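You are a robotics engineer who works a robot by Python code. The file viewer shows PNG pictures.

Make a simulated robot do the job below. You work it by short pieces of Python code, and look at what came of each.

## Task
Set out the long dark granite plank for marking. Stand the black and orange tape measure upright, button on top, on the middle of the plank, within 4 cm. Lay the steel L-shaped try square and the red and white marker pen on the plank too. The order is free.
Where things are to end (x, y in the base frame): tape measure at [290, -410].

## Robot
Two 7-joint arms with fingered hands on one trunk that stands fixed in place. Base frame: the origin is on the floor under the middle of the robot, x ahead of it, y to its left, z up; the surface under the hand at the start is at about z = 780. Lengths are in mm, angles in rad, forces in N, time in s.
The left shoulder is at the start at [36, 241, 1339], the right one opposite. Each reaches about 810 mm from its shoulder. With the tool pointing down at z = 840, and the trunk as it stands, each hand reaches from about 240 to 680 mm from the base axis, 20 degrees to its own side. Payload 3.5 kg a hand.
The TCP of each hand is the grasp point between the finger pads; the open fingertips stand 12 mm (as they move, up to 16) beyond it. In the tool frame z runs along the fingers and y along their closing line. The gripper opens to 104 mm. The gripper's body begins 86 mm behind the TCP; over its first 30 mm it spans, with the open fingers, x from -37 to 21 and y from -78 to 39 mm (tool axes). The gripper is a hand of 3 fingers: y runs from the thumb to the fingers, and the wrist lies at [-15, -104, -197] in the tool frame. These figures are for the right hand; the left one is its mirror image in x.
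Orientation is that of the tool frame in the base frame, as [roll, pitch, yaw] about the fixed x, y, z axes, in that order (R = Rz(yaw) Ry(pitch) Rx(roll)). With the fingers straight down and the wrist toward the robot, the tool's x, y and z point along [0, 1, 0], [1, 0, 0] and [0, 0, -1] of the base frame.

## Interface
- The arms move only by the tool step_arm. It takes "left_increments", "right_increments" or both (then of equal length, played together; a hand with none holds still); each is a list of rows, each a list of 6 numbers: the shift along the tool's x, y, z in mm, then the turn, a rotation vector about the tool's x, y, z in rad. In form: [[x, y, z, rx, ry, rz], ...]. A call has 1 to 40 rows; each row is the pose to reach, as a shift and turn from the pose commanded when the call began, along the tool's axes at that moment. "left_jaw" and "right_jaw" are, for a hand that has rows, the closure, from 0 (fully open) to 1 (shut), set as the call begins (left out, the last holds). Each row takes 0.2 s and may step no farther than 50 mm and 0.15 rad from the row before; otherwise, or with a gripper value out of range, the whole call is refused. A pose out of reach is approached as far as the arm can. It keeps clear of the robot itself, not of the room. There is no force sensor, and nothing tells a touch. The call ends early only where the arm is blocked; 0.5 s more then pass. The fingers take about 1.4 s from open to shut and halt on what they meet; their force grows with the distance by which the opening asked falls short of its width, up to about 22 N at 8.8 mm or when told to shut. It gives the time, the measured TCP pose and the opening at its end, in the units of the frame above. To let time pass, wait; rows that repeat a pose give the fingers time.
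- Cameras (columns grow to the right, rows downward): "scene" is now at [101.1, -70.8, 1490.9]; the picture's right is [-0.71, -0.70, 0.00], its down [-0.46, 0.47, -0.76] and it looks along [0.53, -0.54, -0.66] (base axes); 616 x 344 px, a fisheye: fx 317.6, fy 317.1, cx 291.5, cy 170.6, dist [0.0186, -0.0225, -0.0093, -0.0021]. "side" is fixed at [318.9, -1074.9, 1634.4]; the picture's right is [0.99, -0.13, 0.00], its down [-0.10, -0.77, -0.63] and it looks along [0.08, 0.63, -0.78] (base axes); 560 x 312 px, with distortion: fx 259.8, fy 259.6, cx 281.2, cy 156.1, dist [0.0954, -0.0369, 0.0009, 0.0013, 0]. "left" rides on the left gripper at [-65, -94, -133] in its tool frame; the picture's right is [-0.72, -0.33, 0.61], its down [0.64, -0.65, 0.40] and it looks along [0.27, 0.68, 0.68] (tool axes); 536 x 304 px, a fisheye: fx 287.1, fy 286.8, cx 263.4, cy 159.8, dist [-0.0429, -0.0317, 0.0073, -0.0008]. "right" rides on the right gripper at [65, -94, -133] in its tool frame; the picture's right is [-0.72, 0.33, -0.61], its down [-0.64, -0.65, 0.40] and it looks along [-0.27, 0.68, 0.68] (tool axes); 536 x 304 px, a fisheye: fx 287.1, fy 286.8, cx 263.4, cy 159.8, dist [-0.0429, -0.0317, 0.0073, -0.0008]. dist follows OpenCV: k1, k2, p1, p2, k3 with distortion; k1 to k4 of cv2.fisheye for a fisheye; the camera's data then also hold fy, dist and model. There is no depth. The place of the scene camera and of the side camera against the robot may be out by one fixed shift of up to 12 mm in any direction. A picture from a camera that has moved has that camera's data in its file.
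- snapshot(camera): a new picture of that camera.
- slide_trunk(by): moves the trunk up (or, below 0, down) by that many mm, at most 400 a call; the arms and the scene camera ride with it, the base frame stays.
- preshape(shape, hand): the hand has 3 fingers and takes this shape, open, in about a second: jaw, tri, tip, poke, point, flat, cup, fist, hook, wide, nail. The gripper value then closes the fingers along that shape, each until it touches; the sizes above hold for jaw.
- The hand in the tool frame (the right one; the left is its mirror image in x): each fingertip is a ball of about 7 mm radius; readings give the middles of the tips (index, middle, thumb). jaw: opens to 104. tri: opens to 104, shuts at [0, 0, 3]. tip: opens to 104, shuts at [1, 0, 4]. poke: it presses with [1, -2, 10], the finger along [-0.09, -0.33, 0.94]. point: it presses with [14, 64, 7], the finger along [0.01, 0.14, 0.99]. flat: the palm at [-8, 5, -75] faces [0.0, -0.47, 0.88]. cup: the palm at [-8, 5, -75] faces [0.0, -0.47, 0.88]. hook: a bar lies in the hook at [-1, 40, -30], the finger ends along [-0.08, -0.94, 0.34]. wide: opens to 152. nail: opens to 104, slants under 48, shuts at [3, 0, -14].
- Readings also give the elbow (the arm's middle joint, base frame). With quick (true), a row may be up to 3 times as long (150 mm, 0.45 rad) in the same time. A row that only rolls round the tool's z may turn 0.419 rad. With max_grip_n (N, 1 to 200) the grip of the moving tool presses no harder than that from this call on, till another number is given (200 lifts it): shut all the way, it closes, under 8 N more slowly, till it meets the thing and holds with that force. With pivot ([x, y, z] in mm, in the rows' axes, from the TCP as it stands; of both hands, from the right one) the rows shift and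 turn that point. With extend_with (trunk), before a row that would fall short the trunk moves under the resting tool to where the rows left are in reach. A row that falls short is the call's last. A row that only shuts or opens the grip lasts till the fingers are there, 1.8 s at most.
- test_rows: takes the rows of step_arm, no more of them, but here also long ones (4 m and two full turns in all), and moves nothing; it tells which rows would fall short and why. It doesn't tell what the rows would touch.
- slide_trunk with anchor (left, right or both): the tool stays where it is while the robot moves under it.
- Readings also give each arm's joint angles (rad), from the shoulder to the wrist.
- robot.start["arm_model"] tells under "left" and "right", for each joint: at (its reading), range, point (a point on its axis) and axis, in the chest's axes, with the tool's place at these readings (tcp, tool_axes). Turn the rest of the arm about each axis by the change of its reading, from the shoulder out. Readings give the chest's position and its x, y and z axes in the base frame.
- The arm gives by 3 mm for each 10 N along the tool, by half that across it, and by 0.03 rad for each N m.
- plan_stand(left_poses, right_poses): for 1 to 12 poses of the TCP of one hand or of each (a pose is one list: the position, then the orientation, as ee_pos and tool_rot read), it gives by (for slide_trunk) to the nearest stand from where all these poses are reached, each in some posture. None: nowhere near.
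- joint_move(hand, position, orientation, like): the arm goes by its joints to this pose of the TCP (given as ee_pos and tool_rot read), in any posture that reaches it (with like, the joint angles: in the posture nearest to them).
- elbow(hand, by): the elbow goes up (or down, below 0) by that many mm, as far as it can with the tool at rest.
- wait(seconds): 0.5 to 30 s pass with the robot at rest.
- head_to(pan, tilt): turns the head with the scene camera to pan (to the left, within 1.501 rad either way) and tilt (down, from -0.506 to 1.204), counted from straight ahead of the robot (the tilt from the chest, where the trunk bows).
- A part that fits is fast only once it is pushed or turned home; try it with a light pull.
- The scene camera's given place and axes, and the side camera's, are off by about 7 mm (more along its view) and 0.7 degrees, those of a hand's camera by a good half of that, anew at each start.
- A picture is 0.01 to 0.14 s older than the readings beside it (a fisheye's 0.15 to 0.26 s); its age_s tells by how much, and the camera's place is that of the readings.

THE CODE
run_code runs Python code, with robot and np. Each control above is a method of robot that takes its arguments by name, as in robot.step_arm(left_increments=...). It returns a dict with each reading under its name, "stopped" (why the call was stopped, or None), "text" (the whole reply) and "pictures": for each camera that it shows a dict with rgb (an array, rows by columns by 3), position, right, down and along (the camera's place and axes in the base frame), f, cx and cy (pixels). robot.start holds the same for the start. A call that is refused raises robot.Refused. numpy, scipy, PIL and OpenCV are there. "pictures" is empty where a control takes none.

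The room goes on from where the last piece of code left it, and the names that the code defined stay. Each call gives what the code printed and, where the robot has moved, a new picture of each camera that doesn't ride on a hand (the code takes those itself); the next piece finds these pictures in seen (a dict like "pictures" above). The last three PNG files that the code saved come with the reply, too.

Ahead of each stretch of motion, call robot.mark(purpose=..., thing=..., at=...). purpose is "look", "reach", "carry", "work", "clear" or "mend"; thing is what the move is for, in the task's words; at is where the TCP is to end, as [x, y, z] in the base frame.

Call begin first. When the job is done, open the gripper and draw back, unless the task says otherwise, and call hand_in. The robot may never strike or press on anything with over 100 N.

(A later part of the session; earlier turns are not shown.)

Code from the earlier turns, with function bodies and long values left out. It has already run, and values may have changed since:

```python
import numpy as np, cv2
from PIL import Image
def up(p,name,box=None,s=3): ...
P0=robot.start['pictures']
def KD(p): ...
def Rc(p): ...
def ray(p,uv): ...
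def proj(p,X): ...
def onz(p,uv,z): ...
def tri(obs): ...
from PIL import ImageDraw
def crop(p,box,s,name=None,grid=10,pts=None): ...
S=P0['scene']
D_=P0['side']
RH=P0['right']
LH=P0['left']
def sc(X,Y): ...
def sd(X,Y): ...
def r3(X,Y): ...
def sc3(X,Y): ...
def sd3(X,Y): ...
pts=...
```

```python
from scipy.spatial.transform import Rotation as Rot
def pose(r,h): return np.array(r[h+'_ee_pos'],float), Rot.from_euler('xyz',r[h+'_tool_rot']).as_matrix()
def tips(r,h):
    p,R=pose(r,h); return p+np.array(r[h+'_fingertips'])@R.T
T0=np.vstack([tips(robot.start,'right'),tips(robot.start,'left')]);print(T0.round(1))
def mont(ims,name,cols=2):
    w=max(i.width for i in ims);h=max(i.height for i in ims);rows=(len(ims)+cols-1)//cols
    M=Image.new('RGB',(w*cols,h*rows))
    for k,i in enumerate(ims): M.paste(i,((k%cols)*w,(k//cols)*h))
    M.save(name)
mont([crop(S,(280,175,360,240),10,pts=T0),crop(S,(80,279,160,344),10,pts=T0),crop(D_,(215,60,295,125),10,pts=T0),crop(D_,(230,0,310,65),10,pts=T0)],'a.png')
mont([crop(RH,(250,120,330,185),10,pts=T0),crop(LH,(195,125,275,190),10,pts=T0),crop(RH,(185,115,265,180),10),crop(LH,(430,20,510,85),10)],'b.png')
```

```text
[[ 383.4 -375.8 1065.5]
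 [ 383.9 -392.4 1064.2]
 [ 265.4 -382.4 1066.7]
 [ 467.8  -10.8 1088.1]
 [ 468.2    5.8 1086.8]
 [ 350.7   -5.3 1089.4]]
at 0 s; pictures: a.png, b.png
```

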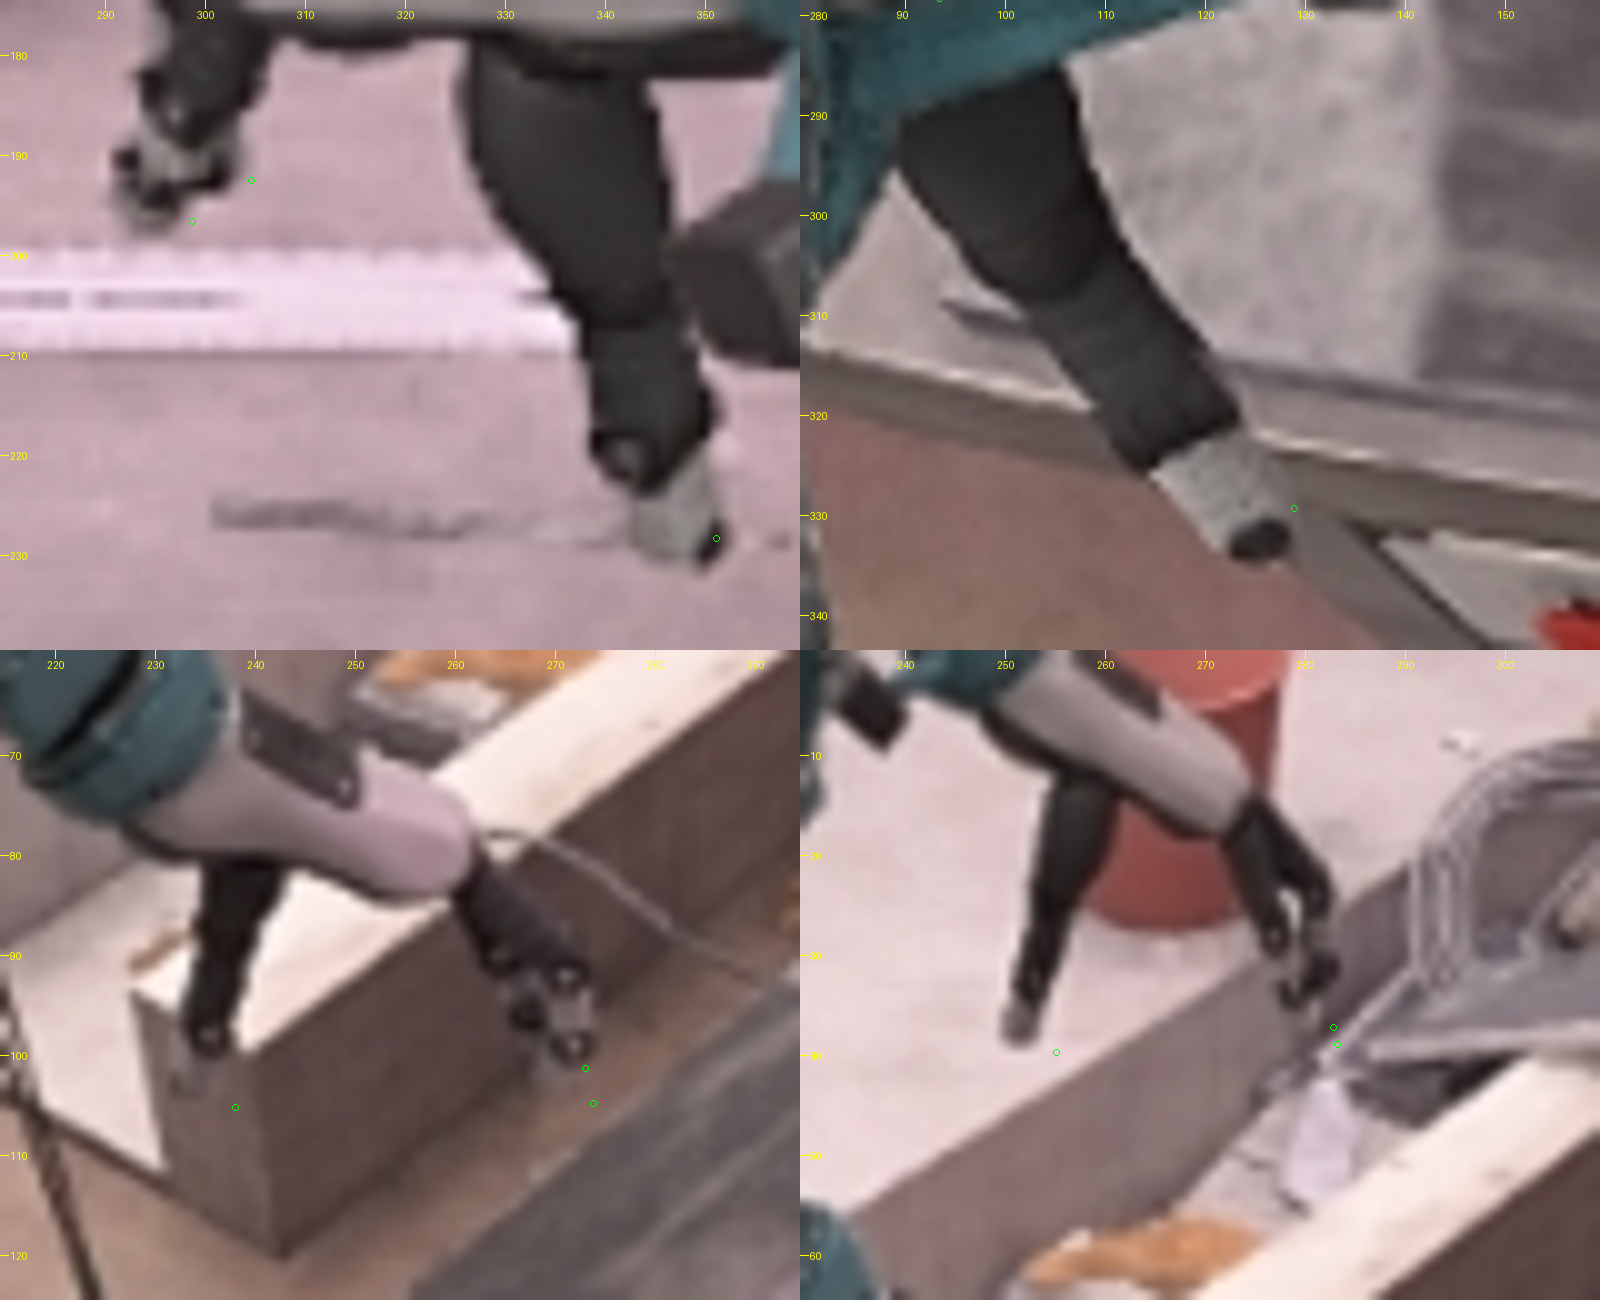

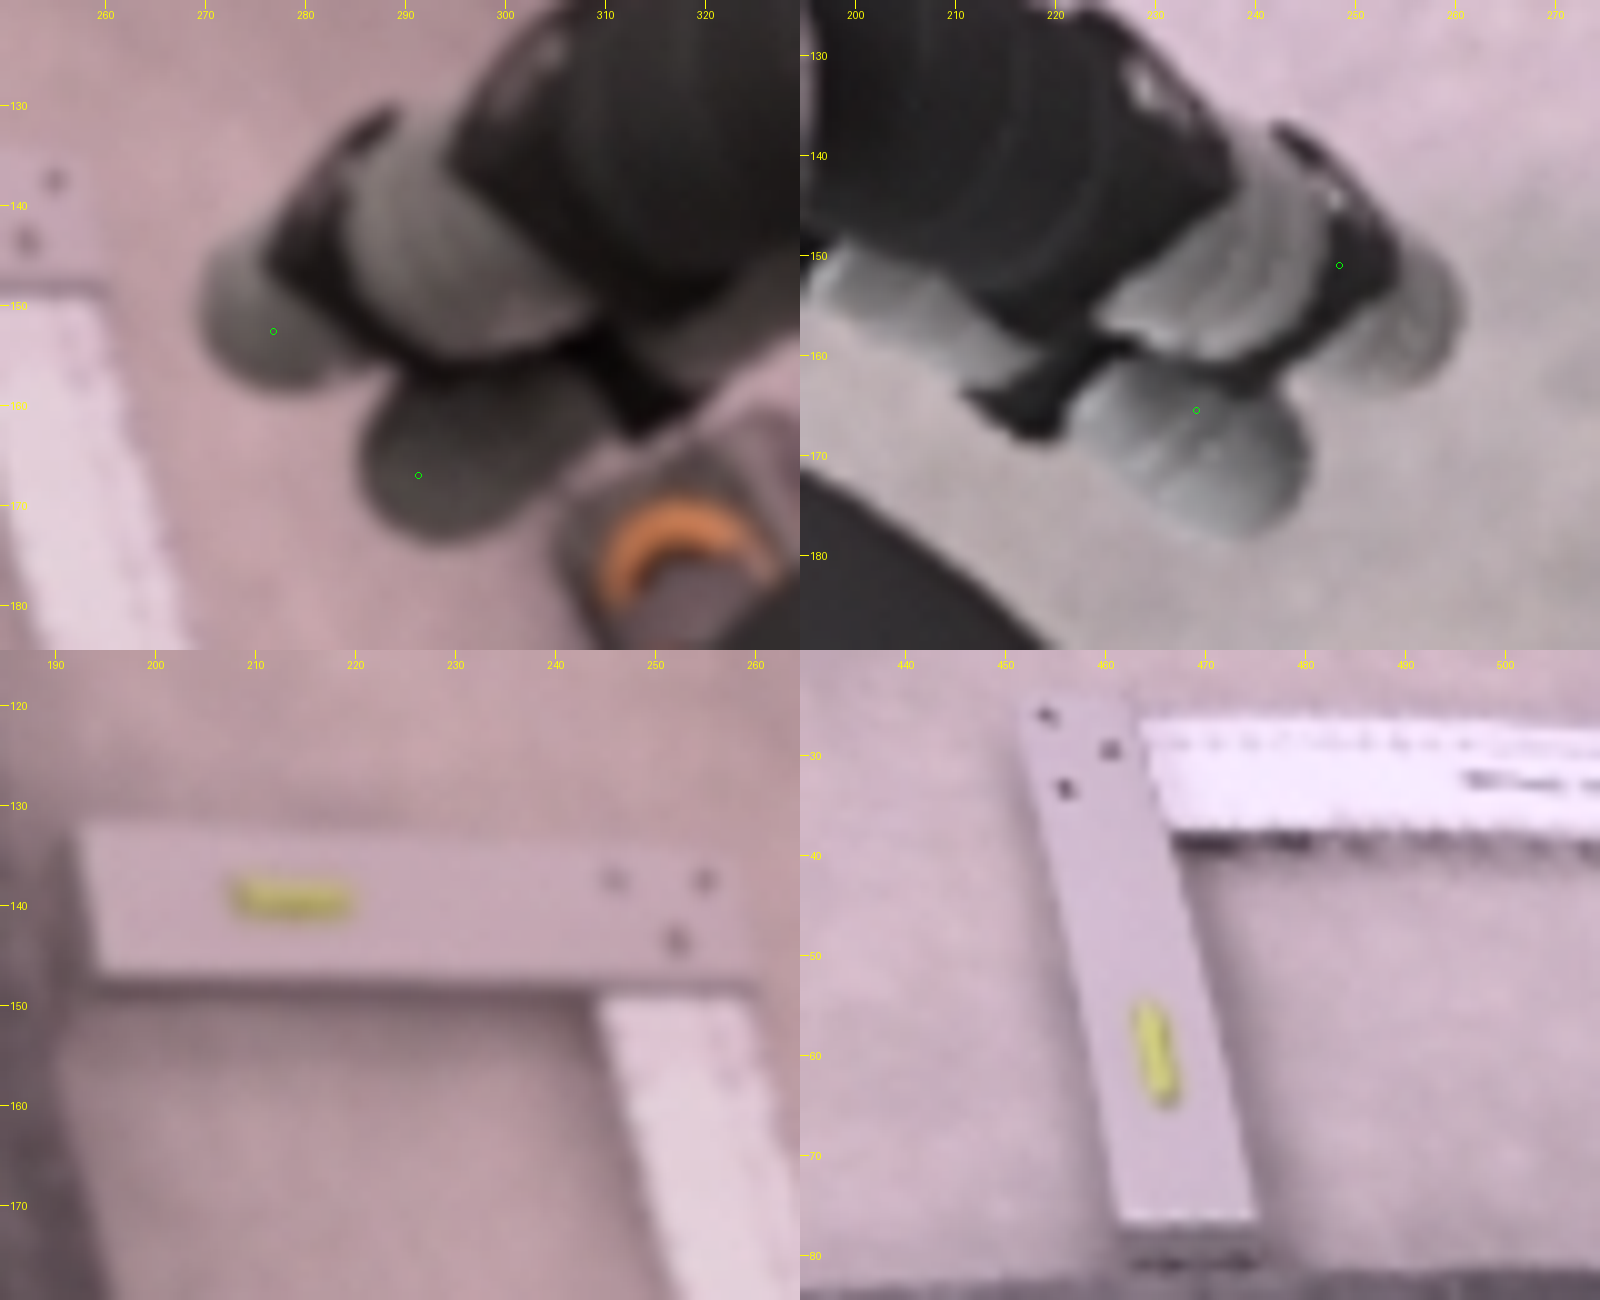

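```python
from scipy.optimize import least_squares
def l3(X,Y): return (LH,(X/3-.5,Y/3-.5))
def cp(p,x0,y0,s,X,Y): return (p,(x0+X/s-.5,y0+Y/s-.5))
S['name']='scene';D_['name']='side';RH['name']='right';LH['name']='left'
RH['tR']=pose(robot.start,'right')[1];LH['tR']=pose(robot.start,'left')[1]
obs={
'button':[sc(468,145),sd(1031,487)],
'rivet1':[sc(172,513),sd(820,244),cp(RH,185,115,10,705,230),cp(LH,430,20,10,246,65)],
'rivet2':[sc(205,545),sd(780,251),cp(RH,185,115,10,677,292),cp(LH,430,20,10,310,100)],
'rivet3':[sc(162,568),sd(773,225),cp(RH,185,115,10,614,230),cp(LH,430,20,10,266,139)],
'vial':[sc(160,735),sd(634,162),cp(RH,185,115,10,292,250),cp(LH,430,20,10,356,403)],
'stockend_L':[sc(105,836),sd(584,112),cp(RH,185,115,10,78,172),cp(LH,430,20,10,318,572)],
'stockend_R':[sc(192,836),sd(553,146),cp(RH,185,115,10,100,322),cp(LH,430,20,10,458,570)],
'scriber':[sc(650,732),sd(468,396),r3(717,688),l3(1589,181)],
'scribtip':[sc(1110,752),sd(235,597)],
'marker_end':[sc(1496,545),sd(138,1020)],
'marker_cap':[sc(1483,388),sd(279,1195)],
'plankFL':[sc3(357,713),sd3(1040,289),r3(500,28),l3(925,293)],
'stone':[sc3(593,353),sd3(1430,503),r3(1012,243)],
'lampbtn':[sc3(208,400),sd3(1493,242),l3(690,37)],
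'slabNL':[sc3(508,400),sd3(1379,434),r3(928,164)],
'slabNR':[sc3(667,397),sd3(1322,536)],
}
obs['slabNL']=[sc3(508,400),sd3(1379,434),r3(928,164)]
known=[(T0[2],(S,(347,227)),1.),(T0[0],(S,(294.5,194.2)),1.),(T0[5],(S,(123.5,329.5)),1.2),
(T0[2],(D_,(233.8,102.5)),1.),(T0[1],(D_,(270,102)),1.),(T0[5],(D_,(251.5,37.3)),.7),
(T0[0],(RH,(277.8,150.7)),1.2),(T0[1],(RH,(294,165.5)),1.2),(T0[3],(LH,(252.5,155.7)),1.2),(T0[4],(LH,(236.9,170)),1.2)]
CN=['scene','side','right','left']
def corr(p,c):
    q=dict(p); e=c[p['name']]; R=Rc(p)  # errors in camera frame
    q['position']=np.array(p['position'])+R.T@e[:3]
    Rn=Rot.from_rotvec(e[3:]).as_matrix()@R
    q['right'],q['down'],q['along']=Rn; return q
def BA(obs,known,extra=None,verbose=True):
    names=list(obs); X0=np.array([tri(obs[k])[0] for k in names])
    def unpack(x): return {n:x[6*i:6*i+6] for i,n in enumerate(CN)}, x[24:27], dict(zip(names,x[27:].reshape(-1,3)))
    def res(x):
        c,sh,X=unpack(x); r=[]; cache={}
        def C(p):
            if id(p) not in cache: cache[id(p)]=corr(p,c)
            return cache[id(p)]
        for k in names:
            for p,uv in obs[k]: r+=list((proj(C(p),X[k])[0]-uv)/0.5)
        for Xk,(p,uv),s in known: r+=list((proj(C(p),Xk)[0]-uv)/s)
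        for n,p in (('scene',S),('side',D_)):
            r+=list((c[n][:3]-Rc(p)@sh)/np.array([4,4,7.]))+list(c[n][3:]/0.008)
        for n in ('right','left'): r+=list(c[n][:3]/np.array([2.3,2.3,4]))+list(c[n][3:]/0.005)
        r+=list(sh/6)
        if extra: r+=extra(X)
        return np.array(r)
    x0=np.concatenate([np.zeros(27),X0.ravel()])
    o=least_squares(res,x0,loss='soft_l1',f_scale=2,x_scale=np.concatenate([np.tile([1,1,1,.002,.002,.002],4),np.ones(3+X0.size)]))
    c,sh,X=unpack(o.x); cov=np.linalg.inv(o.jac.T@o.jac); sg=np.sqrt(np.diag(cov))[27:].reshape(-1,3)
    if verbose:
        for n in CN: print(n,c[n][:3].round(1),np.degrees(c[n][3:]).round(2))
        print('shift',sh.round(1))
        for k,s in zip(names,sg): print(k,X[k].round(1),s.round(1),[round(float(np.linalg.norm(proj(corr(p,c),X[k])[0]-uv)),1) for p,uv in obs[k]])
        print([round(float(np.linalg.norm(proj(corr(p,c),Xk)[0]-uv)),1) for Xk,(p,uv),s in known])
    return c,X
def ex(X):
    z=[X[k][2] for k in ('rivet1','rivet2','rivet3','stockend_L','stockend_R')]
    return [(a-np.mean(z))/1.5 for a in z]+[(X['scriber'][2]-X['scribtip'][2]-1)/2,(X['marker_cap'][2]-X['marker_end'][2])/2,(X['marker_cap'][2]-X['scriber'][2]-6)/2]
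CAL,XX=BA(obs,known,ex)
```

```text
scene [ 9.7 -0.7  4.6] [ 0.47  0.2  -0.34]
side [5.2 8.6 0.9] [-0.04 -0.57  0.28]
right [-0.8  0.4  3.8] [ 0.22 -0.   -0.27]
left [-2.5 -2.5 -2.7] [-0.22 -0.13 -0.06]
shift [ 0.3 -7.4 -3.1]
button [ 701.8 -624.8  850. ] [3.2 2.6 3.4] [0.1, 0.1]
rivet1 [ 671.8 -437.1  793.6] [2.9 1.8 2.9] [0.5, 0.5, 0.2, 0.2]
rivet2 [ 651.8 -437.8  793.3] [2.8 1.7 2.9] [0.2, 0.2, 0.2, 0.1]
rivet3 [ 653.4 -419.4  793.1] [2.8 1.7 2.9] [0.2, 0.1, 0.2, 0.1]
vial [ 591.3 -367.7  793.4] [2.5 1.5 3. ] [0.1, 0.1, 0.1, 0.1]
stockend_L [ 572.1 -326.8  792.5] [2.3 1.3 2.8] [0.4, 0.1, 0.2, 0.1]
stockend_R [ 549.7 -347.7  792.5] [2.2 1.4 2.8] [0.1, 0.4, 0.3, 0.2]
scriber [ 477.7 -497.   782.5] [2.1 1.9 3.1] [0.4, 0.6, 0.2, 0.2]
scribtip [ 351.3 -599.8  783.3] [2.  2.5 3.2] [0.3, 0.4]
marker_end [ 294.6 -783.9  788.6] [2.2 3.2 3.5] [0.3, 0.3]
marker_cap [ 342.7 -855.8  789.4] [2.4 3.5 3.4] [0.5, 0.3]
plankFL [798.7 -69.1 802.7] [4.2 1.8 3.8] [0.7, 0.5, 0.3, 0.2]
stone [1135.4 -577.8  825.6] [5.8 3.  4. ] [0.3, 0.2, 0.1]
lampbtn [1548.1  -86.   825.9] [9.9 3.6 5.3] [0.2, 0.2, 0.1]
slabNL [1156.8 -447.7  807.5] [6.1 2.7 4.2] [0.2, 0.2, 0.3]
slabNR [ 994.2 -600.2  807.9] [5.  3.  4.2] [0.2, 0.2]
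[0.6, 0.6, 1.0, 0.2, 0.3, 0.3, 0.4, 1.1, 1.2, 0.3]
at 0 s; pictures: none, as the robot has not moved
```

```python
Sc,Dc,Rcx,Lc=[corr(p,CAL) for p in (S,D_,RH,LH)]
def ortho(p,z,xr,yr,s=1.,grid=100,pts=None):
    # image: up = +x, left = +y
    xs=np.arange(xr[1],xr[0],-1/s);ys=np.arange(yr[1],yr[0],-1/s)
    Xg,Yg=np.meshgrid(xs,ys,indexing='ij');P=np.stack([Xg.ravel(),Yg.ravel(),np.full(Xg.size,z)],1)
    u=proj(p,P).astype(np.float32); beh=((P-p['position'])@p['along'])<30; u[beh]=-10
    im=Image.fromarray(cv2.remap(p['rgb'],u[:,0].reshape(Xg.shape),u[:,1].reshape(Xg.shape),cv2.INTER_CUBIC))
    d=ImageDraw.Draw(im)
    for x in range(int(np.ceil(xr[0]/grid))*grid,int(xr[1]),grid):
        for y in range(int(np.ceil(yr[0]/grid))*grid,int(yr[1]),grid):
            U=(yr[1]-y)*s;V=(xr[1]-x)*s; d.line([U-3,V,U+3,V],fill='cyan');d.line([U,V-3,U,V+3],fill='cyan')
        d.text((2,(xr[1]-x)*s-5),str(x),fill='yellow')
    for y in range(int(np.ceil(yr[0]/grid))*grid,int(yr[1]),grid): d.text(((yr[1]-y)*s-10,2),str(y),fill='yellow')
    if pts is not None:
        for q in pts:
            U=(yr[1]-q[1])*s;V=(xr[1]-q[0])*s; d.ellipse([U-3,V-3,U+3,V+3],outline='lime')
    return im
ortho(Dc,801,(-200,900),(-1100,200),1.1,pts=[(290,-410)]).save('a.png')
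ortho(Sc,801,(-200,900),(-1100,200),1.1,pts=[(290,-410)]).save('b.png')
```

```text
at 0 s; pictures: a.png, b.png
```

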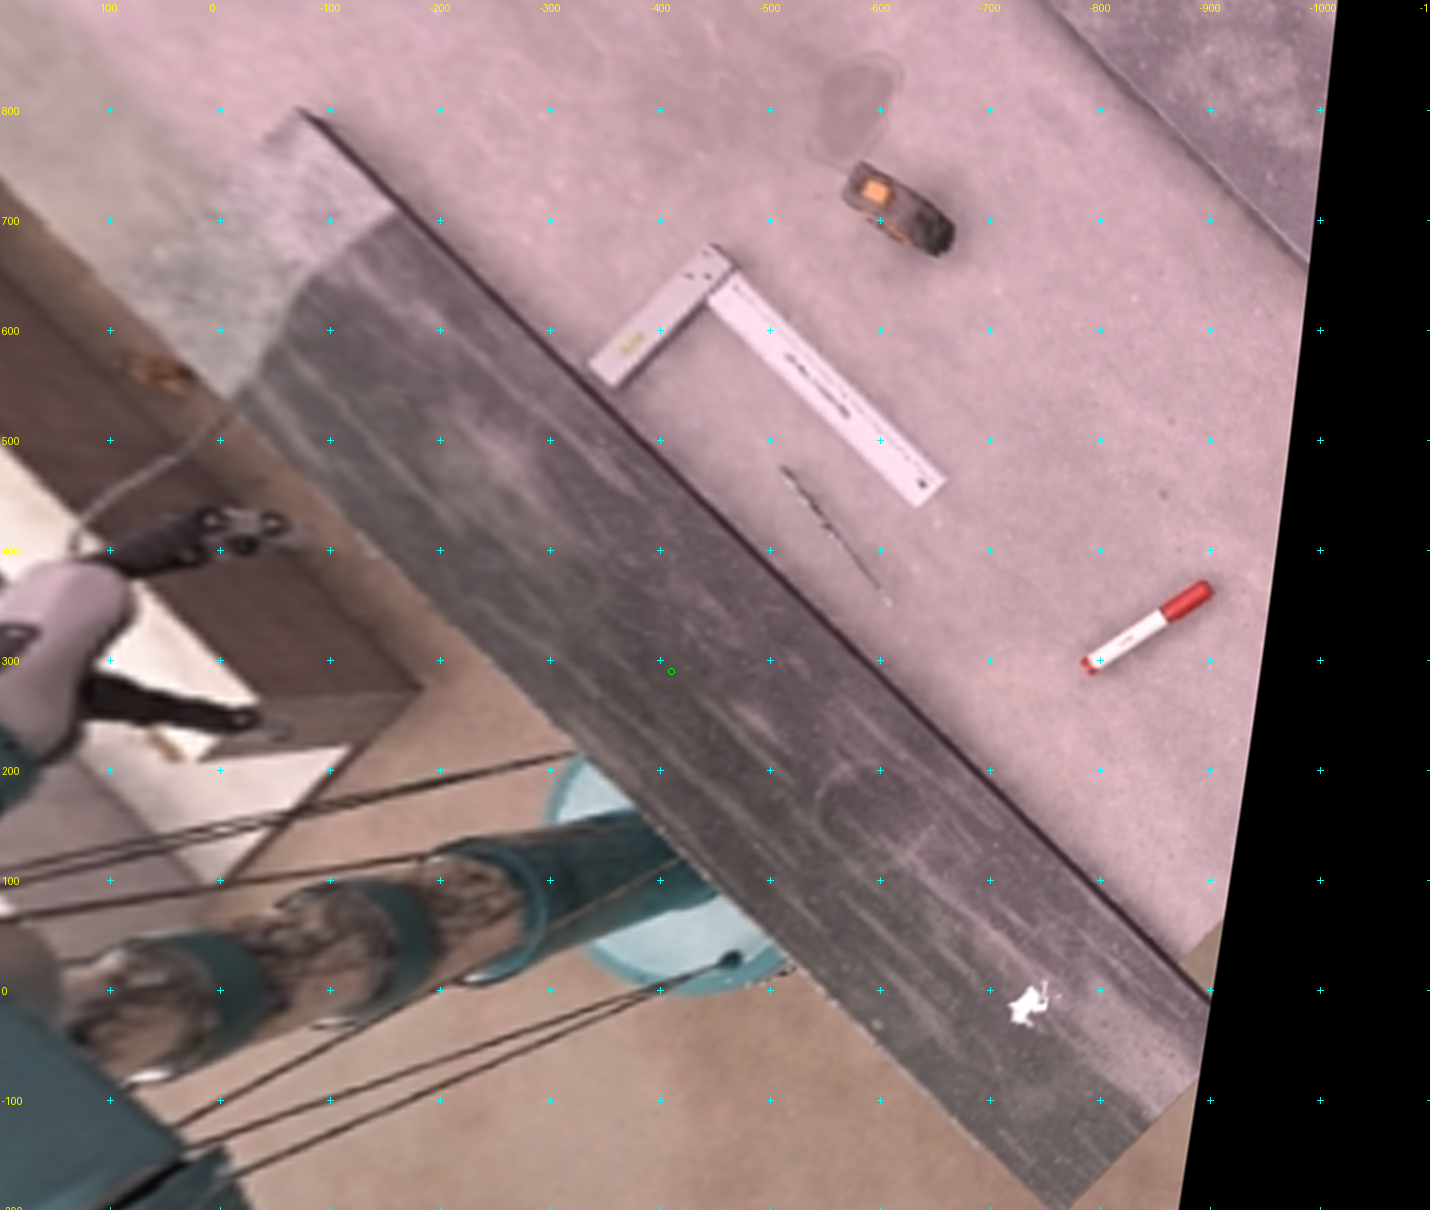

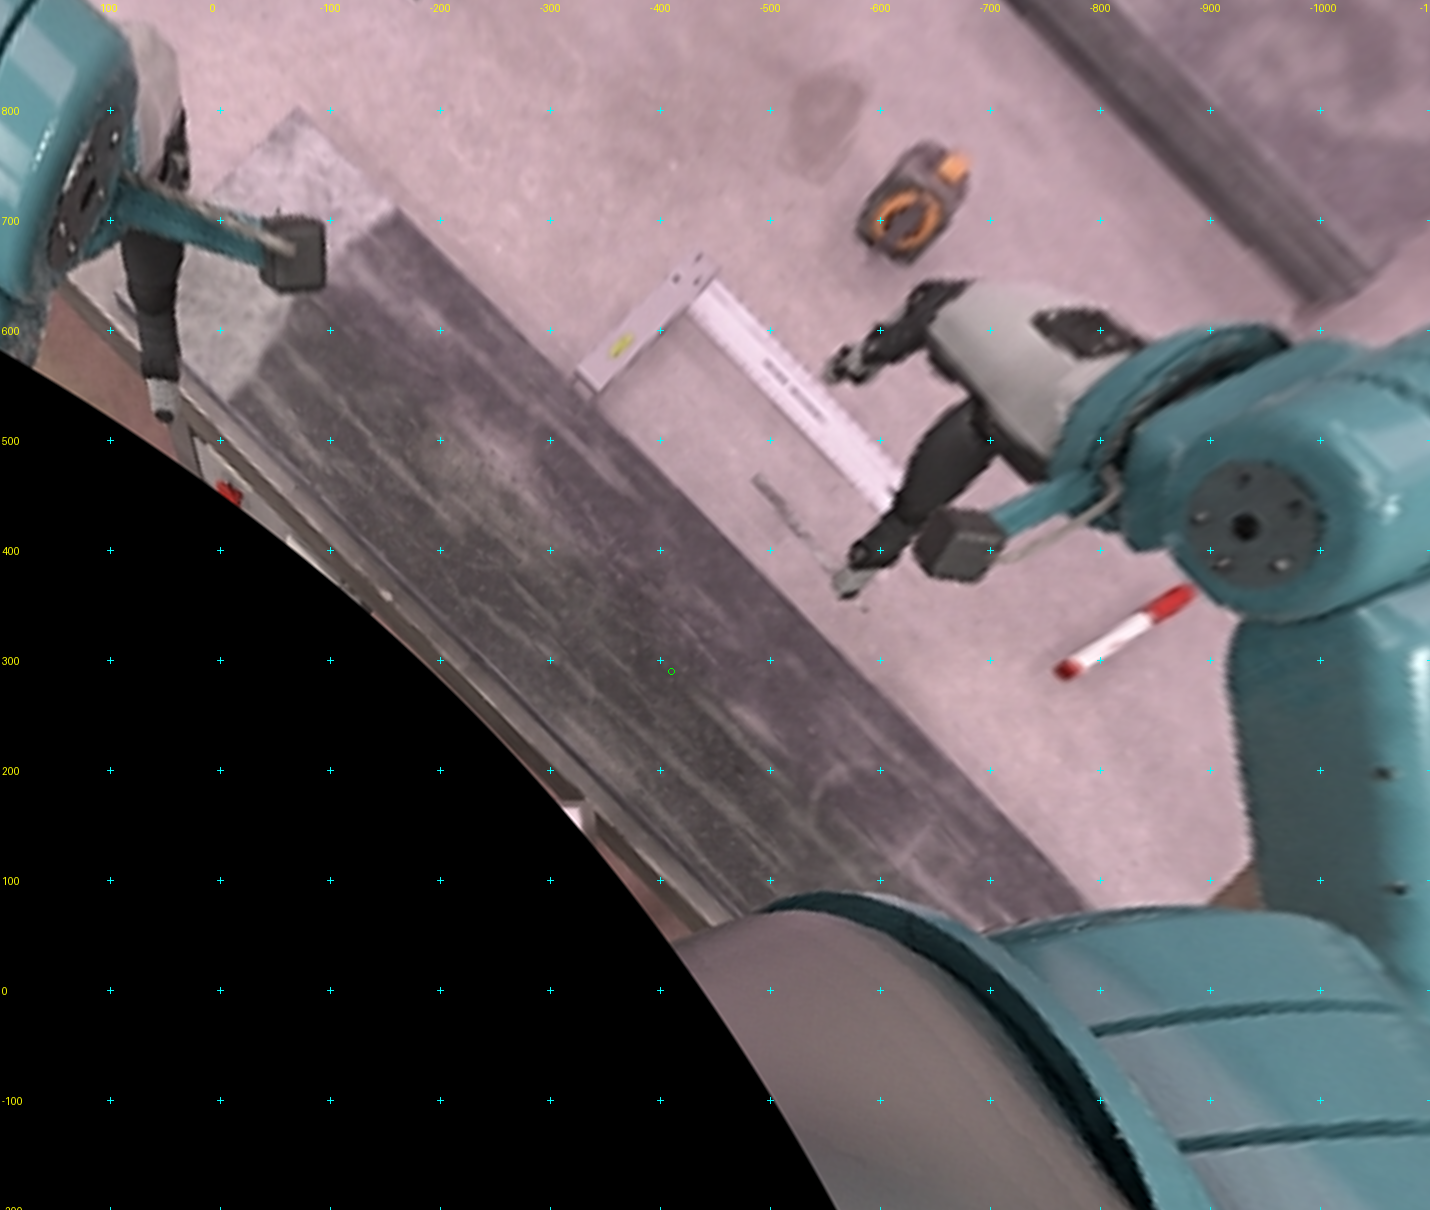

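```python
def boxpts(c,L,W,H,yaw,z0):
    u=np.array([np.cos(yaw),np.sin(yaw),0]);v=np.array([-np.sin(yaw),np.cos(yaw),0])
    return np.array([np.array([c[0],c[1],z0])+a*L/2*u+b*W/2*v+[0,0,h] for h in (0,H) for a,b in ((1,1),(1,-1),(-1,-1),(-1,1))])
def drawbox(p,box,s,B,im=None,col='lime'):
    im=im or crop(p,box,s); d=ImageDraw.Draw(im); u=(proj(p,B)-box[:2]+.5)*s
    for i in range(4):
        for a,b in ((i,(i+1)%4),(4+i,4+(i+1)%4),(i,i+4)): d.line([*u[a],*u[b]],fill=col)
    return im
for uv in [(405,303),(548,278)]: print(onz(Sc,sc(*uv)[1],780).round(1))
for uv in [(965,625),(1025,632)]: print(onz(Dc,sd(*uv)[1],780).round(1))
for uv in [(995,432),(1080,458)]: print(onz(Dc,sd(*uv)[1],842).round(1))
B=boxpts((700,-620),64,36,64,np.radians(58),780)
mont([drawbox(Sc,(255,140,300,185),16,B),drawbox(Dc,(345,168,390,213),16,B),drawbox(Rcx,(295,150,340,195),16,B),crop(Dc,(345,168,390,213),16)],'a.png')
mont([ortho(Dc,793,(420,720),(-680,-300),2,50),ortho(Sc,793,(420,720),(-680,-300),2,50),ortho(Dc,789,(200,500),(-1000,-620),2,50),ortho(Sc,789,(200,500),(-1000,-620),2,50)],'b.png')
```

```text
[ 708.9 -592.1  780. ]
[ 677.1 -645.2  780. ]
[ 680.8 -651.5  780. ]
[ 706.4 -658.   780. ]
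[ 700.3 -589.6  842. ]
[ 732.8 -607.6  842. ]
at 0 s; pictures: a.png, b.png
```

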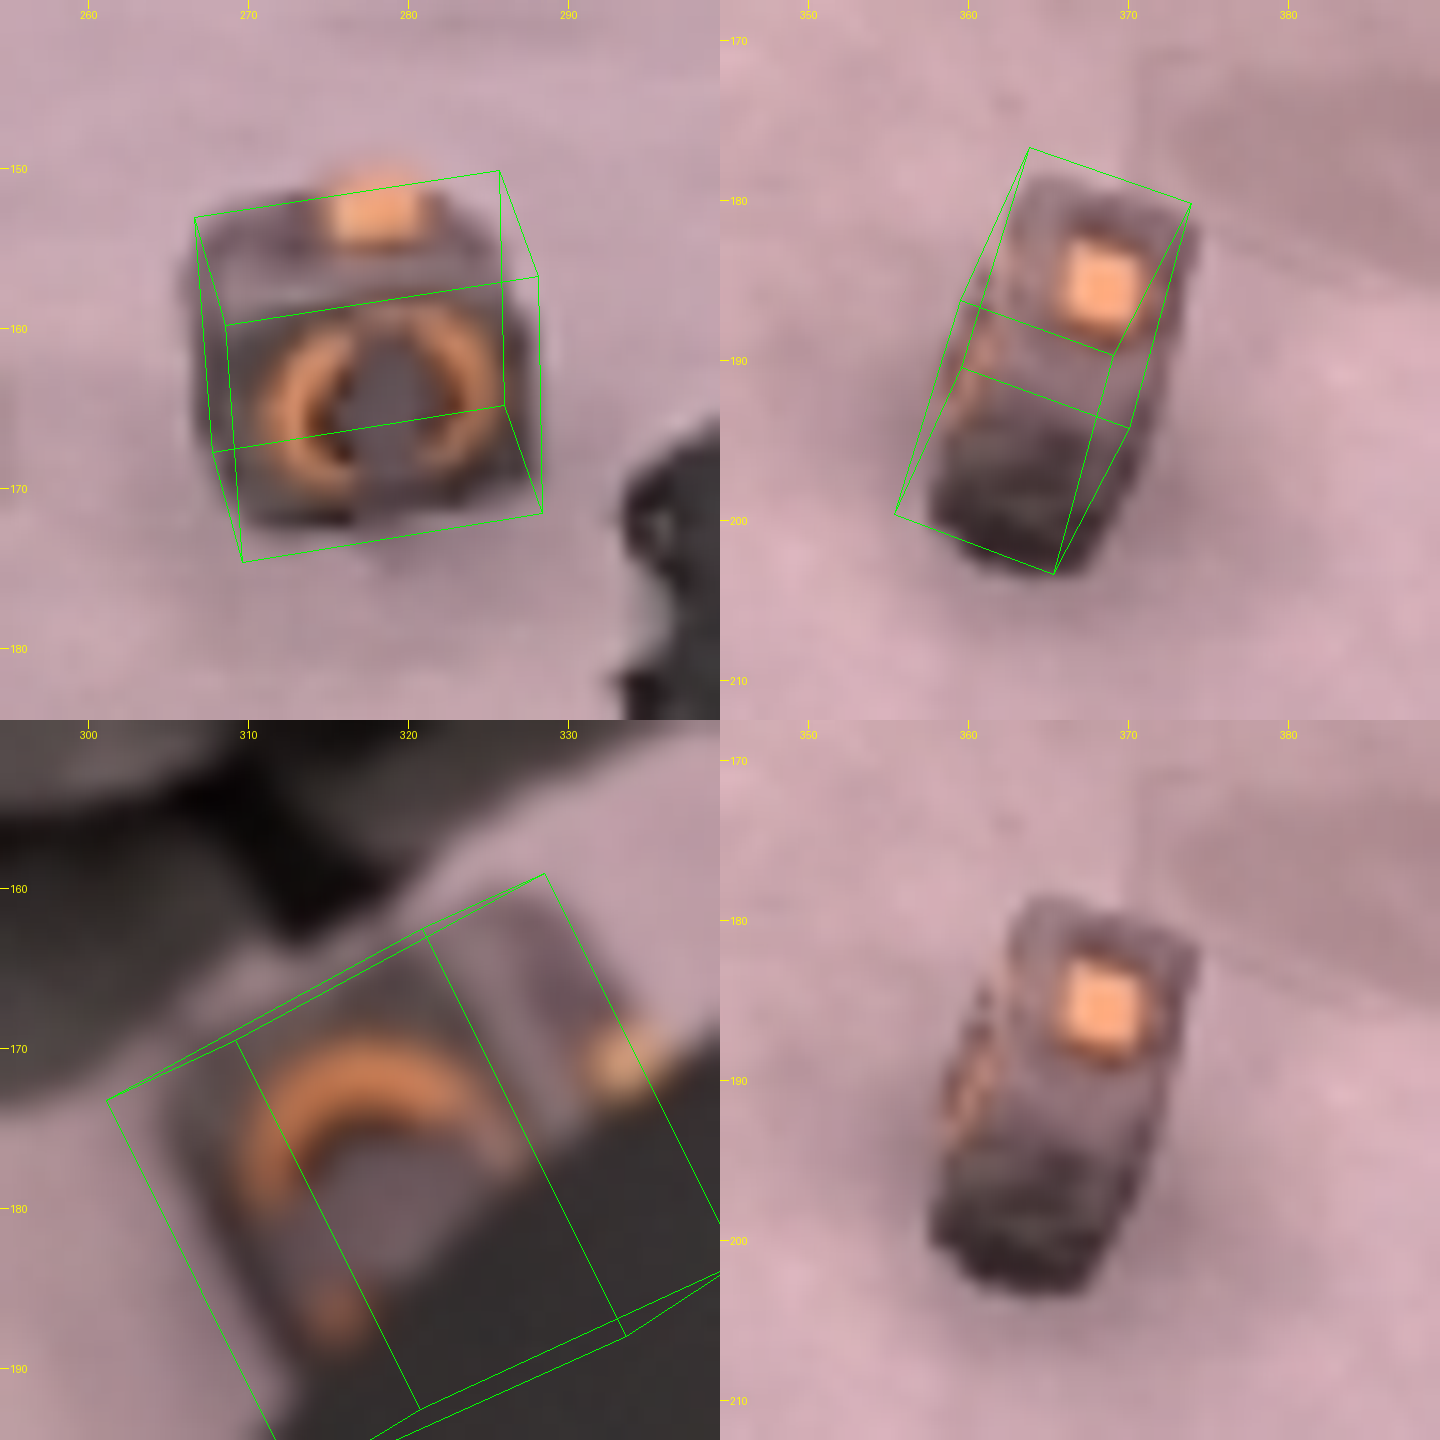

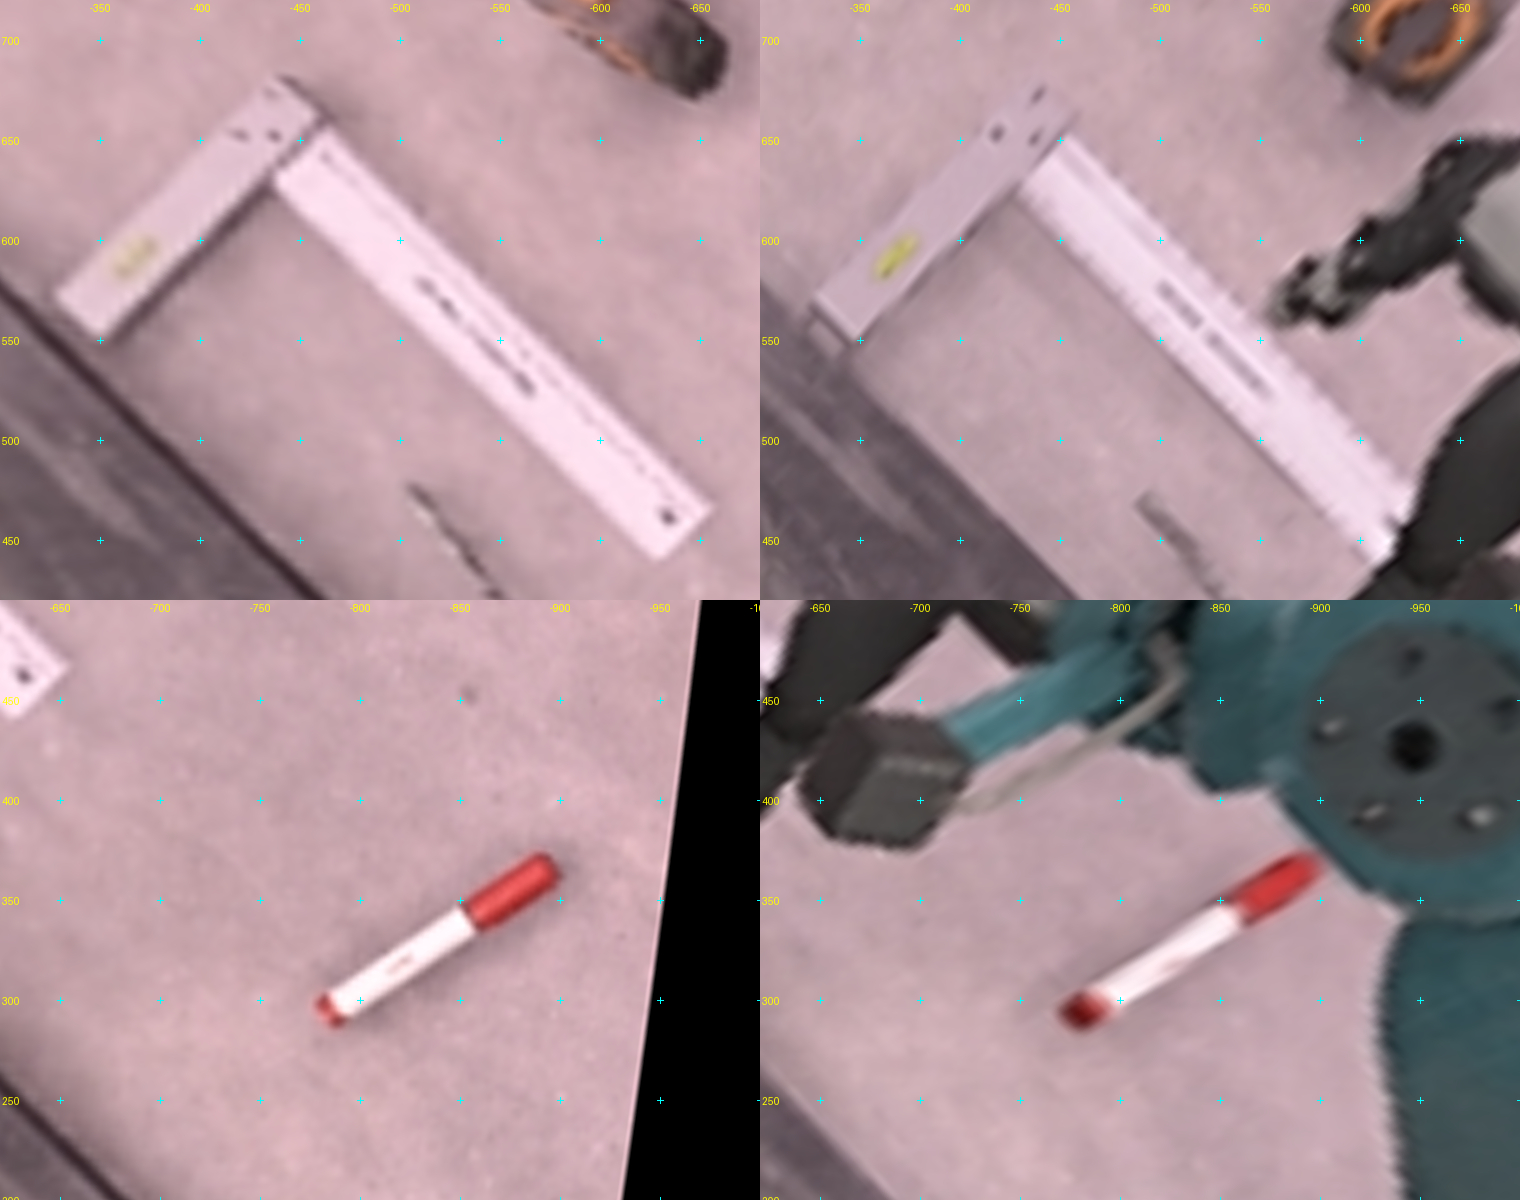

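```python
def TR(head,tilt=0,side=0):
    # head: azimuth of tool y (deg); tilt>0: fingers lean forward along y heading ; side: turn about tool y
    a=np.radians(head); y=np.array([np.cos(a),np.sin(a),0]); z=np.array([0,0,-1.]); x=np.cross(y,z)
    R=np.stack([x,y,z],1)
    return R@Rot.from_rotvec([-np.radians(tilt),0,0]).as_matrix()@Rot.from_rotvec([0,np.radians(side),0]).as_matrix()
def PP(p,R): return [float(v) for v in p]+[float(v) for v in Rot.from_matrix(R).as_euler('xyz')]
print(TR(0).round(2),TR(0,30).round(2))
def ps(*poses):
    r=robot.plan_stand(right_poses=[PP(*q) for q in poses]); return r['text']
for t in (0,15,30,45): print('tape',t,ps(((702,-621,815),TR(-32,t))))
print('sq',ps(((628,-405,790),TR(45))))
print('sq2',ps(((628,-405,790),TR(-135))))
print('mk',ps(((331,-839,790),TR(33))))
print('mk2',ps(((331,-839,790),TR(-147))))
```

```text
[[ 0.  1.  0.]
 [ 1.  0.  0.]
 [ 0.  0. -1.]] [[ 0.    0.87  0.5 ]
 [ 1.    0.    0.  ]
 [ 0.    0.5  -0.87]]
tape 0 by: None
tape 15 by: -400.0
tape 30 by: -400.0
tape 45 by: -400.0
sq by: -400.0
sq2 by: -400.0
mk by: None
mk2 by: None
at 0 s; pictures: scene, side
```

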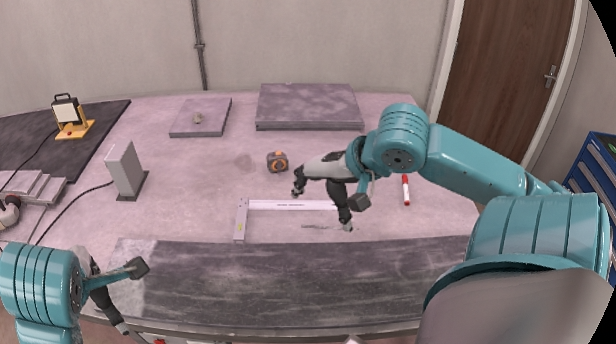

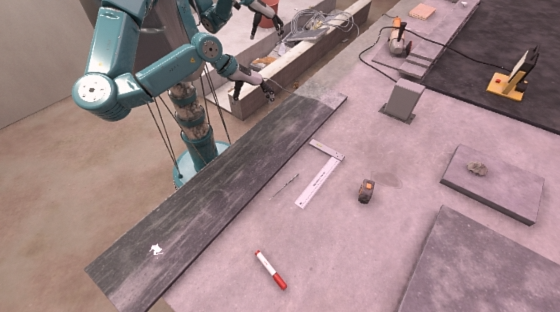

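```python
for hd in (33,-147):
  for side in (-45,-30,-20,-10,10,20,30,45):
    R=TR(hd,0,side); w=R@np.array([-15,-104,-197])
    if w[1]>0 or w[0]<-120 and side*(1 if hd==33 else -1)<0:
        print('mk',hd,side,w.round(),ps(((331,-839,790),R)))
for t in (5,10): print('tape',t,ps(((702,-621,815),TR(-32,t))))
for hd in (-30,0,30): print('tapeplace',hd,ps(((290,-410,835),TR(hd,15))), ps(((290,-410,835),TR(hd,15)),((702,-621,815),TR(-32,15))))
for x in (450,500,550,600,650,700,750,800,850): print(x,ps(((x,-240,800),TR(0))))
```

```text
mk 33 -45 [-157.   51.  150.] by: -400.0
mk 33 -30 [-134.   15.  178.] by: None
mk -147 -20 [116.  12. 190.] by: None
mk -147 -10 [ 98.  40. 197.] by: None
mk -147 10 [ 61.  98. 191.] by: -400.0
mk -147 20 [ 43. 125. 180.] by: -400.0
mk -147 30 [ 26. 150. 163.] by: -400.0
mk -147 45 [  6. 182. 129.] by: -400.0
tape 5 by: -400.0
tape 10 by: -400.0
tapeplace -30 by: 0.0 by: None
tapeplace 0 by: 0.0 by: None
tapeplace 30 by: 0.0 by: -400.0
450 by: 0.0
500 by: -100.0
550 by: -100.0
600 by: -200.0
650 by: -300.0
700 by: -400.0
750 by: -400.0
800 by: -400.0
850 by: None
at 0 s; pictures: scene, side
```

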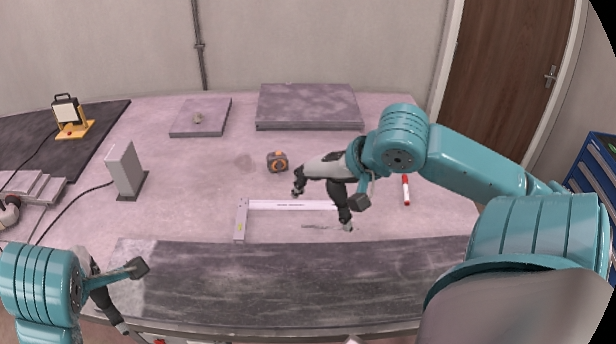

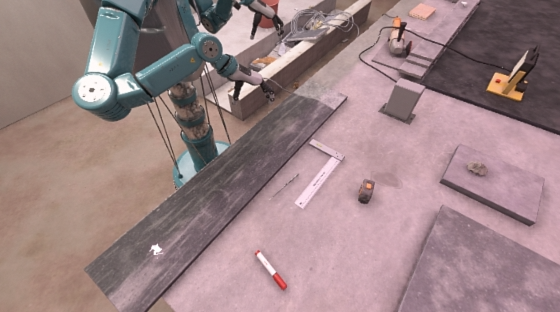

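```python
U=np.array([0.701,0.713,0]);V=np.array([0.713,-0.701,0]);C0=np.array([290,-410,0.])
def uv_(X): return (np.array(X)-C0)@np.array([U,V,[0,0,1]]).T
for nm,o in [('far',sd3(1040,289)),('near',sd3(880,280)),('nearR',sd3(252,808)),('farS',sc3(900,727)),('farS',sc3(1400,707)),('farS',sc3(475,721)),('nearS',sc3(700,985)),('nearS',sc3(1100,972)),('nearL',l3(1050,612)),('nearL',l3(1500,635)),('nearL',l3(856,595)),('farL',l3(1500,245))]:
    print(nm,uv_(onz(corr(o[0],CAL),o[1],801)).round())
for o in [l3(900,630),l3(1500,682),sc3(700,1005)]: print('bench edge',uv_(onz(corr(o[0],CAL),o[1],780)).round())
print('trough',onz(Dc,sd3(725,362)[1],0).round(), onz(Dc,sd3(725,300)[1],250).round())
from scipy.spatial.transform import Slerp
def rows_from(p0,R0,poses):
    return [list(map(float,np.r_[R0.T@(np.array(p)-p0),Rot.from_matrix(R0.T@R).as_rotvec()])) for p,R in poses]
p,R=pose(robot.start,'left')
r=robot.test_rows(left_increments=rows_from(p,R,[(p+np.array([0,d,0]),R) for d in (50,100,150,200,250)]))
print(r['text']); print(r.keys())
p,R=pose(robot.start,'right')
r=robot.test_rows(right_increments=rows_from(p,R,[((450,-390,1030),TR(20)),((520,-400,1000),TR(35)),((628,-405,900),TR(45)),((628,-405,790),TR(45))]))
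print(r['text'])
```

```text
far [598. 123. 801.]
near [ 457. -104.  801.]
nearR [-599. -106.  801.]
farS [ 75. 125. 801.]
farS [-412.  114.  801.]
farS [470. 126. 801.]
nearS [ 231. -117.  801.]
nearS [ -68. -114.  801.]
nearL [ 458. -108.  801.]
nearL [ 197. -109.  801.]
nearL [ 594. -108.  801.]
farL [174. 123. 801.]
bench edge [ 569. -123.  780.]
bench edge [ 191. -128.  780.]
bench edge [ 234. -126.  780.]
trough [213. 690.   0.] [240. 665. 250.]
every row is in reach
left fingertips at the last pose, as now bent (base frame): [[468.0, 237.0, 1088.0], [469.0, 254.0, 1087.0], [351.0, 243.0, 1088.0]]
dict_keys(['stopped', 'text', 'every row is in reach', 'left fingertips at the last pose, as now bent (base frame)', 'pictures'])
right hand would fall short: row 3, 4 (row 3: the arm is stretched; short by 50.0 mm and 0.052 rad; the last pose is in reach with the trunk moved by -250.0 mm; with extend_with the robot looks for a place from which the rows are in reach)
right fingertips at the last pose, as now bent (base frame): [[665.0, -359.0, 786.0], [677.0, -371.0, 785.0], [586.0, -446.0, 787.0]]
at 0 s; pictures: scene, side
```

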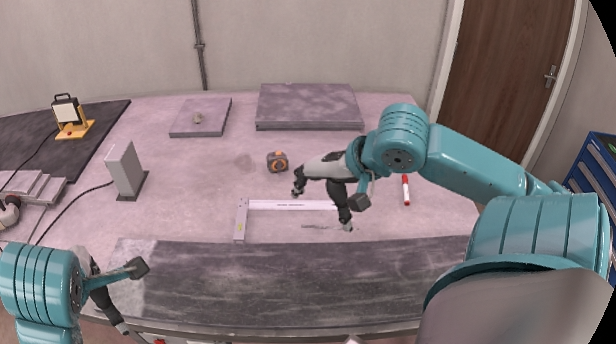

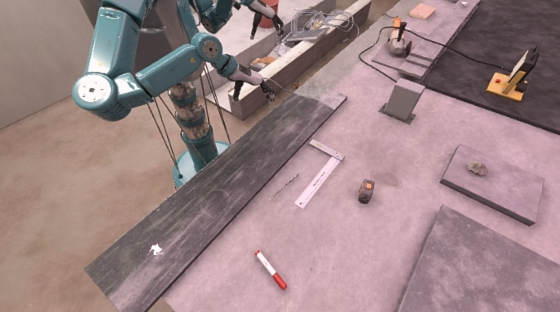

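```python
def tt(p1,R1,lab=''):
    r=robot.test_rows(right_increments=rows_from(p,R,[(p1,R1)])); print(lab,r['text'].split('\n')[0])
for t in (0,10,20,30): tt((702,-621,815),TR(-32,t),f'tape{t}')
for s in (0,5,10,15,20,30): tt((331,-839,790),TR(-147,0,s),f'mk{s}')
for s in (0,-20,-30,-40): tt((331,-839,790),TR(33,0,s),f'mk33 {s}')
for x in (600,650,700,740,780,820): tt((x,-240,800),TR(0),f'x{x}')
```

```text
tape0 right hand would fall short: row 1 (row 1: the arm is stretched; short by 159.0 mm and 0.175 rad; the last pose is in reach with the trunk moved by -350.0 mm; with extend_with the robot looks for a place from which the rows are in reach)
tape10 right hand would fall short: row 1 (row 1: the arm is stretched; short by 144.0 mm and 0.157 rad; the last pose is in reach with the trunk moved by -350.0 mm; with extend_with the robot looks for a place from which the rows are in reach)
tape20 right hand would fall short: row 1 (row 1: the arm is stretched; short by 133.0 mm and 0.175 rad; the last pose is in reach with the trunk moved by -300.0 mm; with extend_with the robot looks for a place from which the rows are in reach)
tape30 right hand would fall short: row 1 (row 1: the arm is stretched; short by 127.0 mm and 0.192 rad; the last pose is in reach with the trunk moved by -250.0 mm; with extend_with the robot looks for a place from which the rows are in reach)
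mk0 right hand would fall short: row 1 (row 1: the arm is stretched; short by 122.0 mm and 0.593 rad; the last pose is in reach with the trunk moved by -400.0 mm; with extend_with the robot looks for a place from which the rows are in reach)
mk5 right hand would fall short: row 1 (row 1: the arm is stretched; short by 113.0 mm and 0.541 rad; the last pose is in reach with the trunk moved by -300.0 mm; with extend_with the robot looks for a place from which the rows are in reach)
mk10 right hand would fall short: row 1 (row 1: the arm is stretched; short by 103.0 mm and 0.506 rad; the last pose is in reach with the trunk moved by -300.0 mm; with extend_with the robot looks for a place from which the rows are in reach)
mk15 right hand would fall short: row 1 (row 1: the arm is stretched; short by 96.0 mm and 0.471 rad; the last pose is in reach with the trunk moved by -350.0 mm; with extend_with the robot looks for a place from which the rows are in reach)
mk20 right hand would fall short: row 1 (row 1: the arm is stretched; short by 89.0 mm and 0.419 rad; the last pose is in reach with the trunk moved by -300.0 mm; with extend_with the robot looks for a place from which the rows are in reach)
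mk30 right hand would fall short: row 1 (row 1: the arm is stretched; short by 77.0 mm and 0.367 rad; the last pose is in reach with the trunk moved by -250.0 mm; with extend_with the robot looks for a place from which the rows are in reach)
mk33 0 right hand would fall short: row 1 (row 1: the arm is stretched; short by 192.0 mm and 0.209 rad; no clear posture reaches the last pose from here; with extend_with the robot looks for a place from which the rows are in reach)
mk33 -20 right hand would fall short: row 1 (row 1: the arm is stretched; short by 152.0 mm and 0.175 rad; no clear posture reaches the last pose from here; with extend_with the robot looks for a place from which the rows are in reach)
mk33 -30 right hand would fall short: row 1 (row 1: the arm is stretched; short by 133.0 mm and 0.192 rad; the last pose is in reach with the trunk moved by -350.0 mm; with extend_with the robot looks for a place from which the rows are in reach)
mk33 -40 right hand would fall short: row 1 (row 1: the arm is stretched; short by 117.0 mm and 0.192 rad; the last pose is in reach with the trunk moved by -250.0 mm; with extend_with the robot looks for a place from which the rows are in reach)
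x600 every row is in reach
x650 right hand would fall short: row 1 (row 1: the arm is stretched; short by 33.0 mm and 0.0 rad; the last pose is in reach with the trunk moved by -150.0 mm; with extend_with the robot looks for a place from which the rows are in reach)
x700 right hand would fall short: row 1 (row 1: the arm is stretched; short by 78.0 mm and 0.0 rad; the last pose is in reach with the trunk moved by -200.0 mm; with extend_with the robot looks for a place from which the rows are in reach)
x740 right hand would fall short: row 1 (row 1: the arm is stretched; short by 113.0 mm and 0.0 rad; the last pose is in reach with the trunk moved by -250.0 mm; with extend_with the robot looks for a place from which the rows are in reach)
x780 right hand would fall short: row 1 (row 1: the arm is stretched; short by 150.0 mm and 0.0 rad; the last pose is in reach with the trunk moved by -350.0 mm; with extend_with the robot looks for a place from which the rows are in reach)
x820 right hand would fall short: row 1 (row 1: the arm is stretched; short by 186.0 mm and 0.0 rad; the last pose is in reach with the trunk moved by -350.0 mm; with extend_with the robot looks for a place from which the rows are in reach)
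at 0 s; pictures: scene, side
```

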